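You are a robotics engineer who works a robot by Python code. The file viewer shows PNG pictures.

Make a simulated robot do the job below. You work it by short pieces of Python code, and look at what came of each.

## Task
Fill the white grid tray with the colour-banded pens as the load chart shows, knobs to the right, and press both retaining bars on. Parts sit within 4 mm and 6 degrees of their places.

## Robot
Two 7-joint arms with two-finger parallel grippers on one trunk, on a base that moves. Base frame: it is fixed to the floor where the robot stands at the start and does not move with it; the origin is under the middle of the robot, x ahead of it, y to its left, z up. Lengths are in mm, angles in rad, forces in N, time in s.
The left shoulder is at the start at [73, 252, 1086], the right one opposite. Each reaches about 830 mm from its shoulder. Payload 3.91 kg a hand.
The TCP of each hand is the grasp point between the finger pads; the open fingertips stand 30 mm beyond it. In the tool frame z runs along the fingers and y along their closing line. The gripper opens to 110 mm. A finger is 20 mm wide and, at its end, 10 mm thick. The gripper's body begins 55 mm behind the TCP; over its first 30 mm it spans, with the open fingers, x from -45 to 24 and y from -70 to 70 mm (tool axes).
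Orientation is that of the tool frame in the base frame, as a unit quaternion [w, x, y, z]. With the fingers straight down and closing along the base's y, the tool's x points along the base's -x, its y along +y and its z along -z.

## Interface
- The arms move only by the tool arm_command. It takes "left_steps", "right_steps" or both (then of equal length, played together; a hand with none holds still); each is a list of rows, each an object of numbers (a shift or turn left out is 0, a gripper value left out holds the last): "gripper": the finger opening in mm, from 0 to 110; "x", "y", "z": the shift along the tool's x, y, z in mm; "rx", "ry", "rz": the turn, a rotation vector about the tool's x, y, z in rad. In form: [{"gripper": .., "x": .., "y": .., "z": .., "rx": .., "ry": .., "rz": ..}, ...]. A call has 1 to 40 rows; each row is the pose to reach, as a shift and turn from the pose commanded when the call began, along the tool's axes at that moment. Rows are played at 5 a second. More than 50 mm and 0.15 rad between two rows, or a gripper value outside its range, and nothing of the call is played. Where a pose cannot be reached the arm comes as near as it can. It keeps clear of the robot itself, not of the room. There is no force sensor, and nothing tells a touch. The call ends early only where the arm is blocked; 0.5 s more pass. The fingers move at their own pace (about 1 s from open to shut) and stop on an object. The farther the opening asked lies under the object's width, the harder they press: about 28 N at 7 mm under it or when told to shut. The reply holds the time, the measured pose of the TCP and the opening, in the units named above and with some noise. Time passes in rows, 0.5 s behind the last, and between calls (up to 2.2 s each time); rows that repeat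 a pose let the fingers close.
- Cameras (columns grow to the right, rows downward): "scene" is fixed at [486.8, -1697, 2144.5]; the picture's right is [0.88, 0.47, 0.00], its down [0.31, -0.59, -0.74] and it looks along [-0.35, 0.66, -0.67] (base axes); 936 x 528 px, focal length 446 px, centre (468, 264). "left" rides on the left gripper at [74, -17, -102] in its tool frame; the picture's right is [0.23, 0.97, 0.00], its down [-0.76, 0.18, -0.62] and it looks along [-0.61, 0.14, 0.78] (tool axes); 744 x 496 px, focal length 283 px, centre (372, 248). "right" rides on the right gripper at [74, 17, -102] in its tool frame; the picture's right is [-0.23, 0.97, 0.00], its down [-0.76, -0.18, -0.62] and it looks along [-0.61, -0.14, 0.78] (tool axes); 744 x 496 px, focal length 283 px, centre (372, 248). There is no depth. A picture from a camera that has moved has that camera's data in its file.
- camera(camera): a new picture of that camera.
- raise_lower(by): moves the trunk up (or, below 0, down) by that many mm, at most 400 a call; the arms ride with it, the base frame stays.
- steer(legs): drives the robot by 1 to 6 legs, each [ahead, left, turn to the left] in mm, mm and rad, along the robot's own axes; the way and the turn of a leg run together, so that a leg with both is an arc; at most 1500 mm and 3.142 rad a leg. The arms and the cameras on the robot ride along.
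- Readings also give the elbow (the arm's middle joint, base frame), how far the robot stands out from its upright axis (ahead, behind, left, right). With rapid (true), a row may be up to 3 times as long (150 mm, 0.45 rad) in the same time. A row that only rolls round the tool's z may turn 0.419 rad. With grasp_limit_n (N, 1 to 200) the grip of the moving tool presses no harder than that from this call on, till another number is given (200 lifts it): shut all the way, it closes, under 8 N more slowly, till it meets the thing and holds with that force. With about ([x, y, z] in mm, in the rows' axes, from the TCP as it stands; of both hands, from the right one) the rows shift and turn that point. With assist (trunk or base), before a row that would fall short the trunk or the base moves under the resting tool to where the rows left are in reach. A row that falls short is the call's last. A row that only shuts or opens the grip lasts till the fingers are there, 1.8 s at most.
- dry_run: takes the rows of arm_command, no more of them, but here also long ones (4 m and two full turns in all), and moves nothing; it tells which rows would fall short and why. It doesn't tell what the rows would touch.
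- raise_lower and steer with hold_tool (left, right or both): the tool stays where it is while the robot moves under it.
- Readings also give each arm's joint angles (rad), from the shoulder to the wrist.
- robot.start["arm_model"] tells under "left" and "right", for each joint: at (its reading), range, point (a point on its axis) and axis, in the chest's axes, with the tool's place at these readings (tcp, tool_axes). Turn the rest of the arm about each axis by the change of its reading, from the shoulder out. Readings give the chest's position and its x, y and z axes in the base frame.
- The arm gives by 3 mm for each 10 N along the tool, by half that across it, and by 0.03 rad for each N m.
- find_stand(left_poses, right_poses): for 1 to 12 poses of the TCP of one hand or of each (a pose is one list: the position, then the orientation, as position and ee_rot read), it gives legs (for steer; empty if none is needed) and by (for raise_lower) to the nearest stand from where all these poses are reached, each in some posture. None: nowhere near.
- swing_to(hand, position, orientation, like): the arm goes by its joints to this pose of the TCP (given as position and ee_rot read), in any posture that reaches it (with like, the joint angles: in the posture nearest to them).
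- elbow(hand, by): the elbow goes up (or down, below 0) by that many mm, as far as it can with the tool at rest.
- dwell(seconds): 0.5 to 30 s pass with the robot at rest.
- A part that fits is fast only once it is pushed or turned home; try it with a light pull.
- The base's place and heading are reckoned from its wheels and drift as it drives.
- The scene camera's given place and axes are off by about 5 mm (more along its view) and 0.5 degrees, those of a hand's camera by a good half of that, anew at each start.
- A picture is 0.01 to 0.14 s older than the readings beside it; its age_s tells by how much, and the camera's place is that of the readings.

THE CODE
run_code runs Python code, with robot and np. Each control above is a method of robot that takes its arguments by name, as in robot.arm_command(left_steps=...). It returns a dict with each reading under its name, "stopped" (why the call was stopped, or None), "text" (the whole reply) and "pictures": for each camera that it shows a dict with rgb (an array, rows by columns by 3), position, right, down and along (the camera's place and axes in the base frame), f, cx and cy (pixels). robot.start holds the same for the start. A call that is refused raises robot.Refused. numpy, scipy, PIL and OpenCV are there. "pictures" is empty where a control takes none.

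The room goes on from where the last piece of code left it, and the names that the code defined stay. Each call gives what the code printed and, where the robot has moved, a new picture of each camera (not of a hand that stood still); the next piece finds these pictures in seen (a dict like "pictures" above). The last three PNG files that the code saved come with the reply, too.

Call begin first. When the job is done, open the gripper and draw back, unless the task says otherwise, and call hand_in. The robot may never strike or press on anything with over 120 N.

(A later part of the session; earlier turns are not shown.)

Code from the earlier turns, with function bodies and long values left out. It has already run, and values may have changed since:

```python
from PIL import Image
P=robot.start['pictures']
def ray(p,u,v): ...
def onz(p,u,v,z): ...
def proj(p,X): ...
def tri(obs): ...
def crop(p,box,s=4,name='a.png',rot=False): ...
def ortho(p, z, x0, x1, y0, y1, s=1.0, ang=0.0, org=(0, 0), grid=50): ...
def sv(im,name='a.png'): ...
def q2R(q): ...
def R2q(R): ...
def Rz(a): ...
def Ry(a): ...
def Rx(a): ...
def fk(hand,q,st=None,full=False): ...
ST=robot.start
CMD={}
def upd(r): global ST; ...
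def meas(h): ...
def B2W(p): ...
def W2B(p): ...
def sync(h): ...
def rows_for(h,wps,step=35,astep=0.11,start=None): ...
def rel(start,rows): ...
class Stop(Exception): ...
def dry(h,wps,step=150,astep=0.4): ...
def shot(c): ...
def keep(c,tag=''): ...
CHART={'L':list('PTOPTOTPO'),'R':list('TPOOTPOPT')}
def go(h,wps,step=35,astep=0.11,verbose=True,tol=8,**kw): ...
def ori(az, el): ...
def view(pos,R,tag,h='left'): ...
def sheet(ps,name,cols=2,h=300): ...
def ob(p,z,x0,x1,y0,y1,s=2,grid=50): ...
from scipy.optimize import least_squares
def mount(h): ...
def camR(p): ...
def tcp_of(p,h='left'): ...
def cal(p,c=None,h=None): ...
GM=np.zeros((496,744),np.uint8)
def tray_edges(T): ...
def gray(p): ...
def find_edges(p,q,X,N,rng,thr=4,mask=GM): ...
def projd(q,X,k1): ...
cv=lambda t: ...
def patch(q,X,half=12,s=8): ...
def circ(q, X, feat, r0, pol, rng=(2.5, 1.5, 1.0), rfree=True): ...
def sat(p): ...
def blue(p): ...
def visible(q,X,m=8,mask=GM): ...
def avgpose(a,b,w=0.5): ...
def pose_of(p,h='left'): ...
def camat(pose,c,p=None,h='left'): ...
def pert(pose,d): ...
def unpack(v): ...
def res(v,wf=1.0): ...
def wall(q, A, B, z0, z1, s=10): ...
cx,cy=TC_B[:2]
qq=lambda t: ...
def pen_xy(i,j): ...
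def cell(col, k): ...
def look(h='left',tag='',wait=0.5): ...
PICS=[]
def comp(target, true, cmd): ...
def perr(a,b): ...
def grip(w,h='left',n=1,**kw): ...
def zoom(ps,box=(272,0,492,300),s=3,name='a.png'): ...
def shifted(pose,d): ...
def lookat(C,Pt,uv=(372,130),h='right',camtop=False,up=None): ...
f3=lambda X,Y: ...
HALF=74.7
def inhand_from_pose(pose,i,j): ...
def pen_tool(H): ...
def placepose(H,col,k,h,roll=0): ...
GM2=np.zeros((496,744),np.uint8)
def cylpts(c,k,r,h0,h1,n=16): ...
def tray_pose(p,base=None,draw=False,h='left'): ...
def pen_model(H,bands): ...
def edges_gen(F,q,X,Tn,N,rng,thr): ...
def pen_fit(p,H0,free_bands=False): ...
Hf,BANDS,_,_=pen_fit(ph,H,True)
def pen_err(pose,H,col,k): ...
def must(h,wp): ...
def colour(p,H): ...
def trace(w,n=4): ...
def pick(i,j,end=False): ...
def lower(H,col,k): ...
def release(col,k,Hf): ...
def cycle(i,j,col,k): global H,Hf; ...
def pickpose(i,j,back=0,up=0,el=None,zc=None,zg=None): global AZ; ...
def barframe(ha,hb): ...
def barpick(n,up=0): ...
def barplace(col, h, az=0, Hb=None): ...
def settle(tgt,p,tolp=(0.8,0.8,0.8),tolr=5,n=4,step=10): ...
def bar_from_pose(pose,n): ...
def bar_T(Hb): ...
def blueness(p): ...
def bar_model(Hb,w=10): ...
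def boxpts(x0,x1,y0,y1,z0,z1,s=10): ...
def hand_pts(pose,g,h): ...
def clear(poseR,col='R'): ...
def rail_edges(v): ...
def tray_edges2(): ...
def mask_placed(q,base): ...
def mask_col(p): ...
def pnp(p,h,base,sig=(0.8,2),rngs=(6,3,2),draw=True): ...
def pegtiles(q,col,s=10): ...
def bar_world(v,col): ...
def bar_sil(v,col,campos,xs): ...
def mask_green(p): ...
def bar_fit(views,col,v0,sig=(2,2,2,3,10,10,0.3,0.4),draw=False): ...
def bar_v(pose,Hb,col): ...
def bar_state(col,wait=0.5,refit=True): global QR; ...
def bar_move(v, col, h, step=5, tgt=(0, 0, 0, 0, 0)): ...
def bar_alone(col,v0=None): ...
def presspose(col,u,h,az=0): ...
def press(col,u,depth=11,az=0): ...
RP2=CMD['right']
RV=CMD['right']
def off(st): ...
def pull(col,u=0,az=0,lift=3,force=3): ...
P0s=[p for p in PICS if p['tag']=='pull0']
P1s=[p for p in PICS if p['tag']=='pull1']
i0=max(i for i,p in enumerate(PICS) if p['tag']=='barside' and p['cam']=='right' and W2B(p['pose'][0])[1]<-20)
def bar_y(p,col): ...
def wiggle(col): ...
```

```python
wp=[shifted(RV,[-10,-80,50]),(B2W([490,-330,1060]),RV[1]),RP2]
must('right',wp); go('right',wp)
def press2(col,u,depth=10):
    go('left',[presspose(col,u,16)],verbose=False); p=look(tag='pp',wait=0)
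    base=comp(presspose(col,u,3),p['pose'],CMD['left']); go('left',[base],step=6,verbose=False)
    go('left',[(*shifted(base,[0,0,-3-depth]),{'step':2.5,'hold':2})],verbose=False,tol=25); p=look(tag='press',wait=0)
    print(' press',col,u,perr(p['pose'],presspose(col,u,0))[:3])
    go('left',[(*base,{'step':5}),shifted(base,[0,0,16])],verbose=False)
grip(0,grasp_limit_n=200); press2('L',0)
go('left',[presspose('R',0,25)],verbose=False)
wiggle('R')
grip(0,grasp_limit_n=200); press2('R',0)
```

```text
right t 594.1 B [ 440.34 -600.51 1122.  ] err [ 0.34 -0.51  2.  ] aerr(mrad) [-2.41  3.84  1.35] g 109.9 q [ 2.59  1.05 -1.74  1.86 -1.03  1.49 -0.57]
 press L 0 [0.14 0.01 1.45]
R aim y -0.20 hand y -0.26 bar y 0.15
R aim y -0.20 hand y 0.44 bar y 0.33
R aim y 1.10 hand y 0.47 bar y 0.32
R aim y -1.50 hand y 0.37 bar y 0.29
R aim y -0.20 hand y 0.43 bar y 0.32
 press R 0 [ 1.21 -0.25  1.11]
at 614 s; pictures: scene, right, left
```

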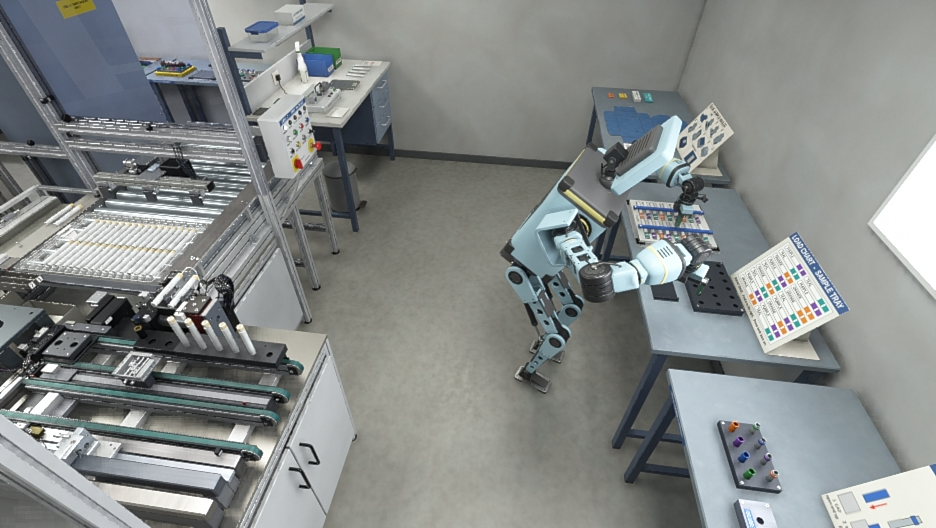

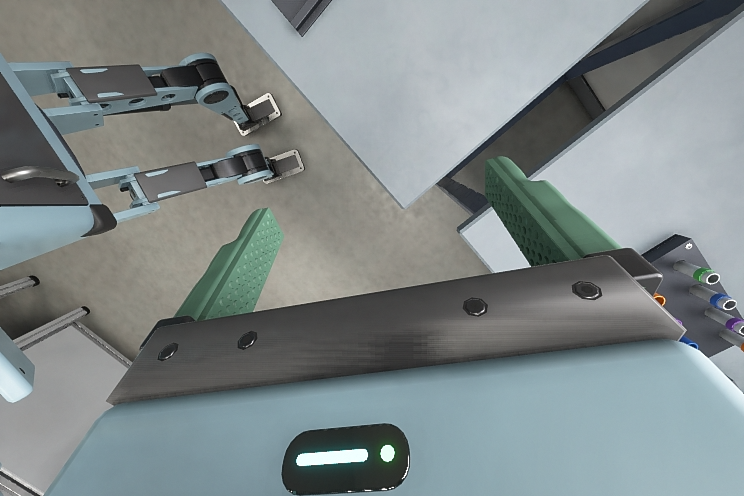

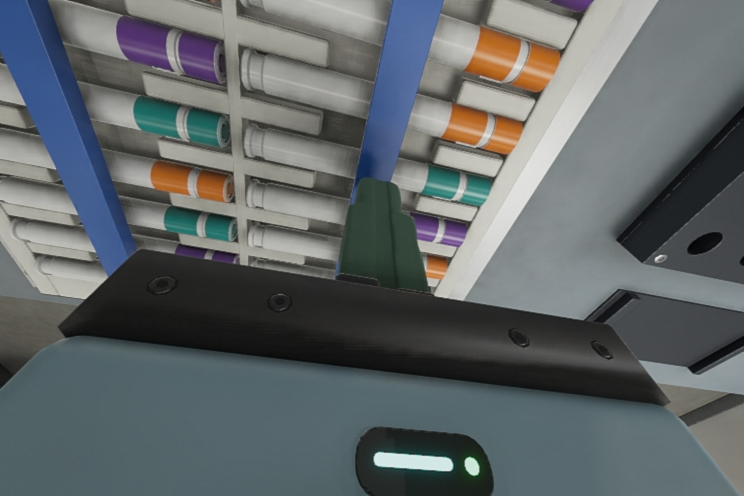

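```python
go('left',[shifted(CMD['left'],[0,0,70]),(B2W([640,120,1000]),ori(-90,72),{'g':110})])
f1=look(tag='final')
wp=[(B2W([640,140,1075]),ori(-90,72))]; must('left',wp); go('left',wp)
f2=look(tag='final')
wp=[(B2W([640,220,1000]),ori(-90,72))]; must('left',wp); go('left',wp)
f3=look(tag='final')
qs=[pnp(f,'left',GM,draw=False)[1] for f in (f1,f2,f3)]
sv(ob(qs[1],847,440,850,-50,350,2.5),'a.png')
def colname(a): return 'O' if a[0]>a[1]>a[2] else 'T' if a[1]>a[0] else 'P'
for col,q in (('R',qs[0]),('L',qs[2])):
    for k in range(9):
        c=cell(col,k); im=ob(q,846,c[0]-14,c[0]+14,c[1]-80,c[1]-20,5,0).astype(int); m=(im.max(2)-im.min(2))>45
        cs=np.where(m.sum(0)>30)[0]; rs=np.where(m.sum(1)>60)[0]
        if len(cs)==0: print(col,k,'hidden'); continue
        print(col,k,CHART[col][k],colname(im[m].mean(0)),'across %.1f along %.1f'%(14-(rs[0]+rs[-1]+1)/10,(-20-cs[0]/5)+(HALF-BANDS[3])))
```

```text
left t 618.2 B [641.41 119.95 999.3 ] err [ 1.41 -0.05 -0.7 ] aerr(mrad) [-3.89 -1.58  5.92] g 110.0 q [ 1.81  1.65 -1.23  1.89 -1.26  1.49 -0.95]
left t 619.6 B [ 640.6   140.14 1075.6 ] err [0.6  0.14 0.6 ] aerr(mrad) [-2.77 -3.2   6.18] g 110.0 q [ 1.89  1.62 -1.07  1.8  -1.21  1.73 -0.94]
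left t 621.4 B [639.33 223.27 999.  ] err [-0.67  3.27 -1.  ] aerr(mrad) [-6.1  -5.88  3.79] g 110.0 q [ 1.76  1.76 -1.22  1.68 -1.21  1.54 -1.26]
R 0 T T across -1.4 along 0.1
R 1 P P across -0.8 along -0.1
R 2 O O across 0.1 along 1.7
R 3 O O across 1.4 along 1.3
R 4 T T across 0.4 along 0.5
R 5 P P across -0.3 along 0.3
R 6 O O across 0.7 along 1.7
R 7 P P across 0.9 along 0.9
R 8 T T across 2.3 along 0.9
L 0 P P across -1.3 along -0.1
L 1 T T across -0.5 along -0.5
L 2 O O across -1.1 along 1.7
L 3 P P across 0.9 along -1.3
L 4 T T across 1.4 along 0.7
L 5 O O across -0.4 along 1.7
L 6 T T across 1.3 along -0.1
L 7 P P across 2.5 along -0.9
L 8 O O across 3.7 along -0.3
at 622 s; pictures: scene, left, a.png
```

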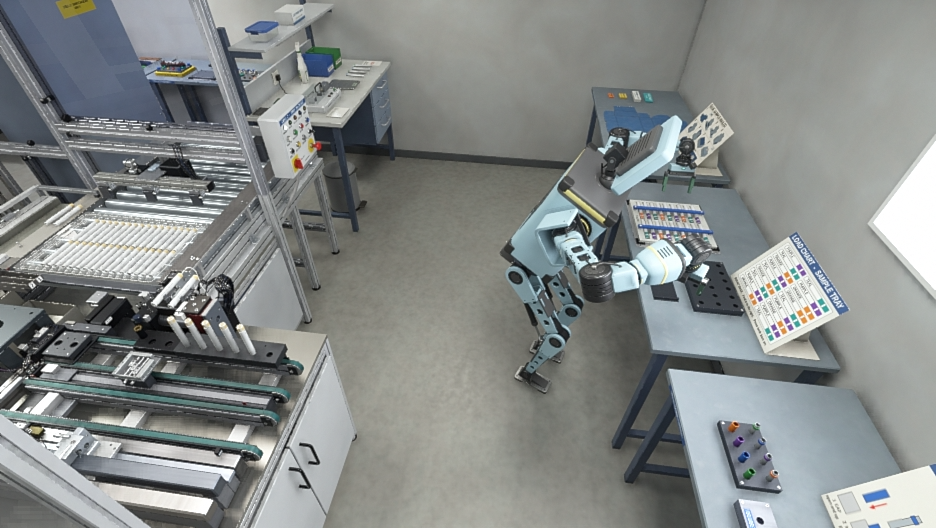

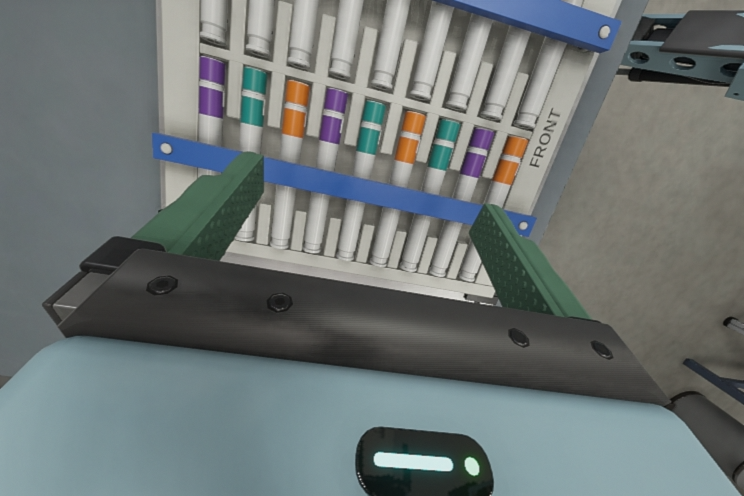

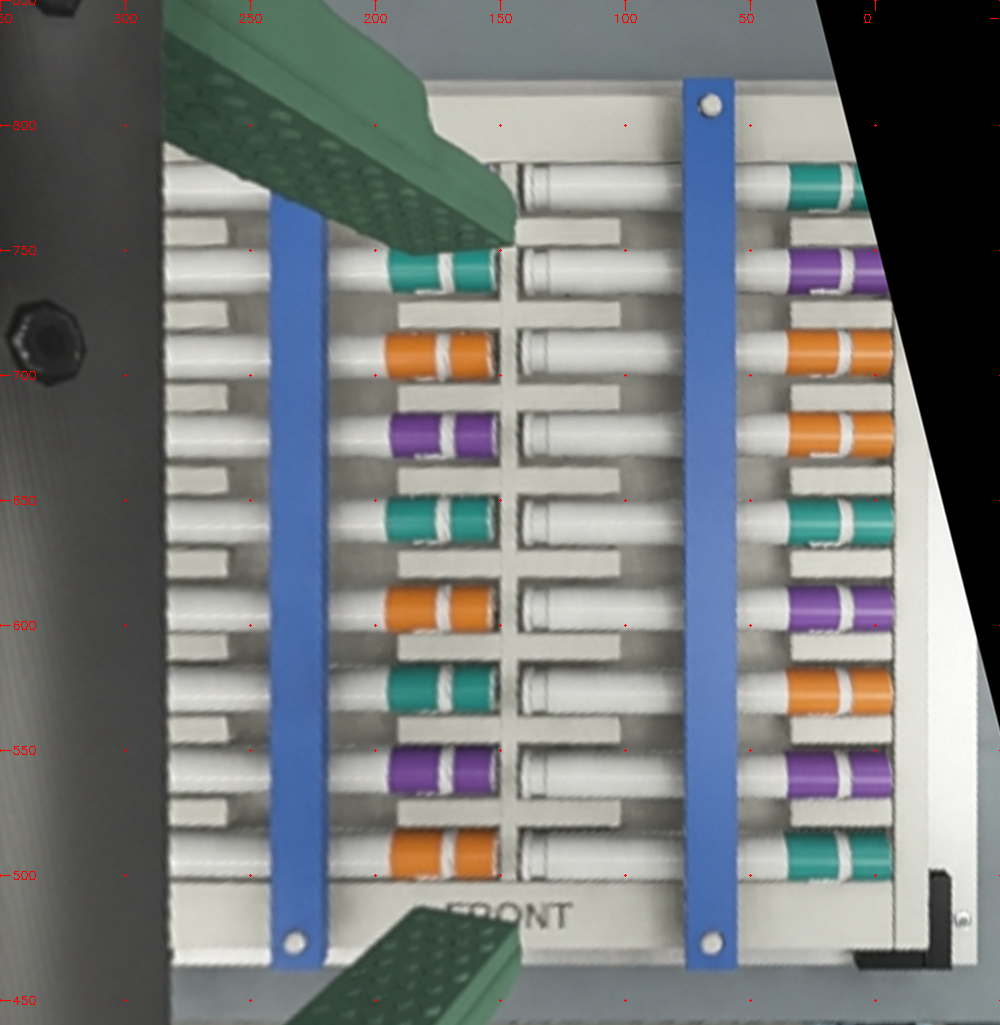

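```python
for col,q in (('R',qs[0]),('L',qs[2])):
    o=[]
    for k in range(9):
        c=cell(col,k); im=ob(q,839,c[0]-15,c[0]+15,c[1]-80,c[1]-20,5,0).astype(int); m=(im.max(2)-im.min(2))>45
        rs=np.where(m.sum(1)>40)[0]; o.append(round(float(15-(rs[0]+rs[-1]+1)/10),1))
    print(col,o)
wp=[(B2W([600,260,1080]),ori(-90,65))]; must('left',wp); go('left',wp)
upd(robot.dwell(seconds=1.0)); s_=shot('scene')
a=np.array(Image.fromarray(P['scene']['rgb']).crop((600,170,870,380)).resize((756,588),Image.LANCZOS)); b=np.array(Image.fromarray(s_['rgb']).crop((600,170,870,380)).resize((756,588),Image.LANCZOS))
sv(np.hstack([a,b])); print(ST['left_gripper_width'],ST['right_gripper_width'])
```

```text
R [1.7, 1.1, 1.4, 1.8, 0.0, -1.6, -1.5, -2.1, -1.6]
L [1.8, 1.8, 0.2, 1.3, 1.1, -1.6, -0.8, -0.5, -0.2]
left t 623.0 B [ 601.35  259.12 1079.3 ] err [ 1.35 -0.88 -0.7 ] aerr(mrad) [-4.24 -0.66 -0.19] g 110.0 q [ 1.83  1.86 -1.07  1.6  -1.05  1.78 -1.33]
110.0 109.9
at 624 s; pictures: scene, left, a.png
```

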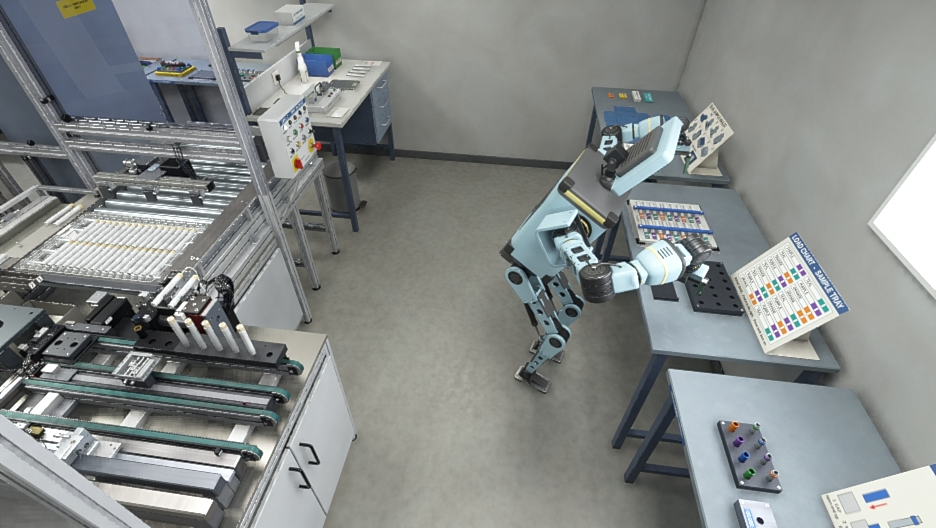

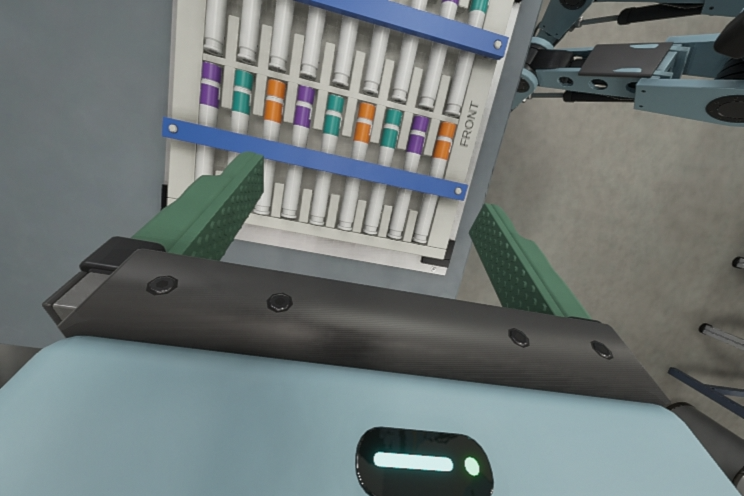

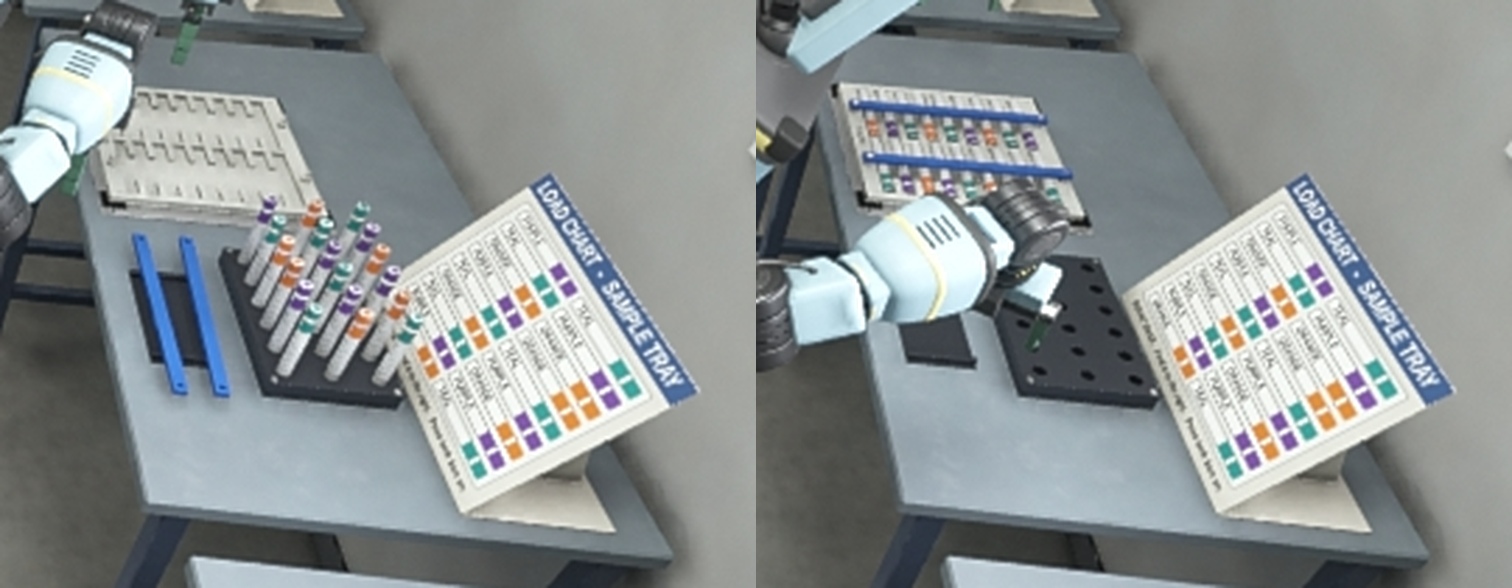

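Request:
hand_in()

```text
Handed in.
```

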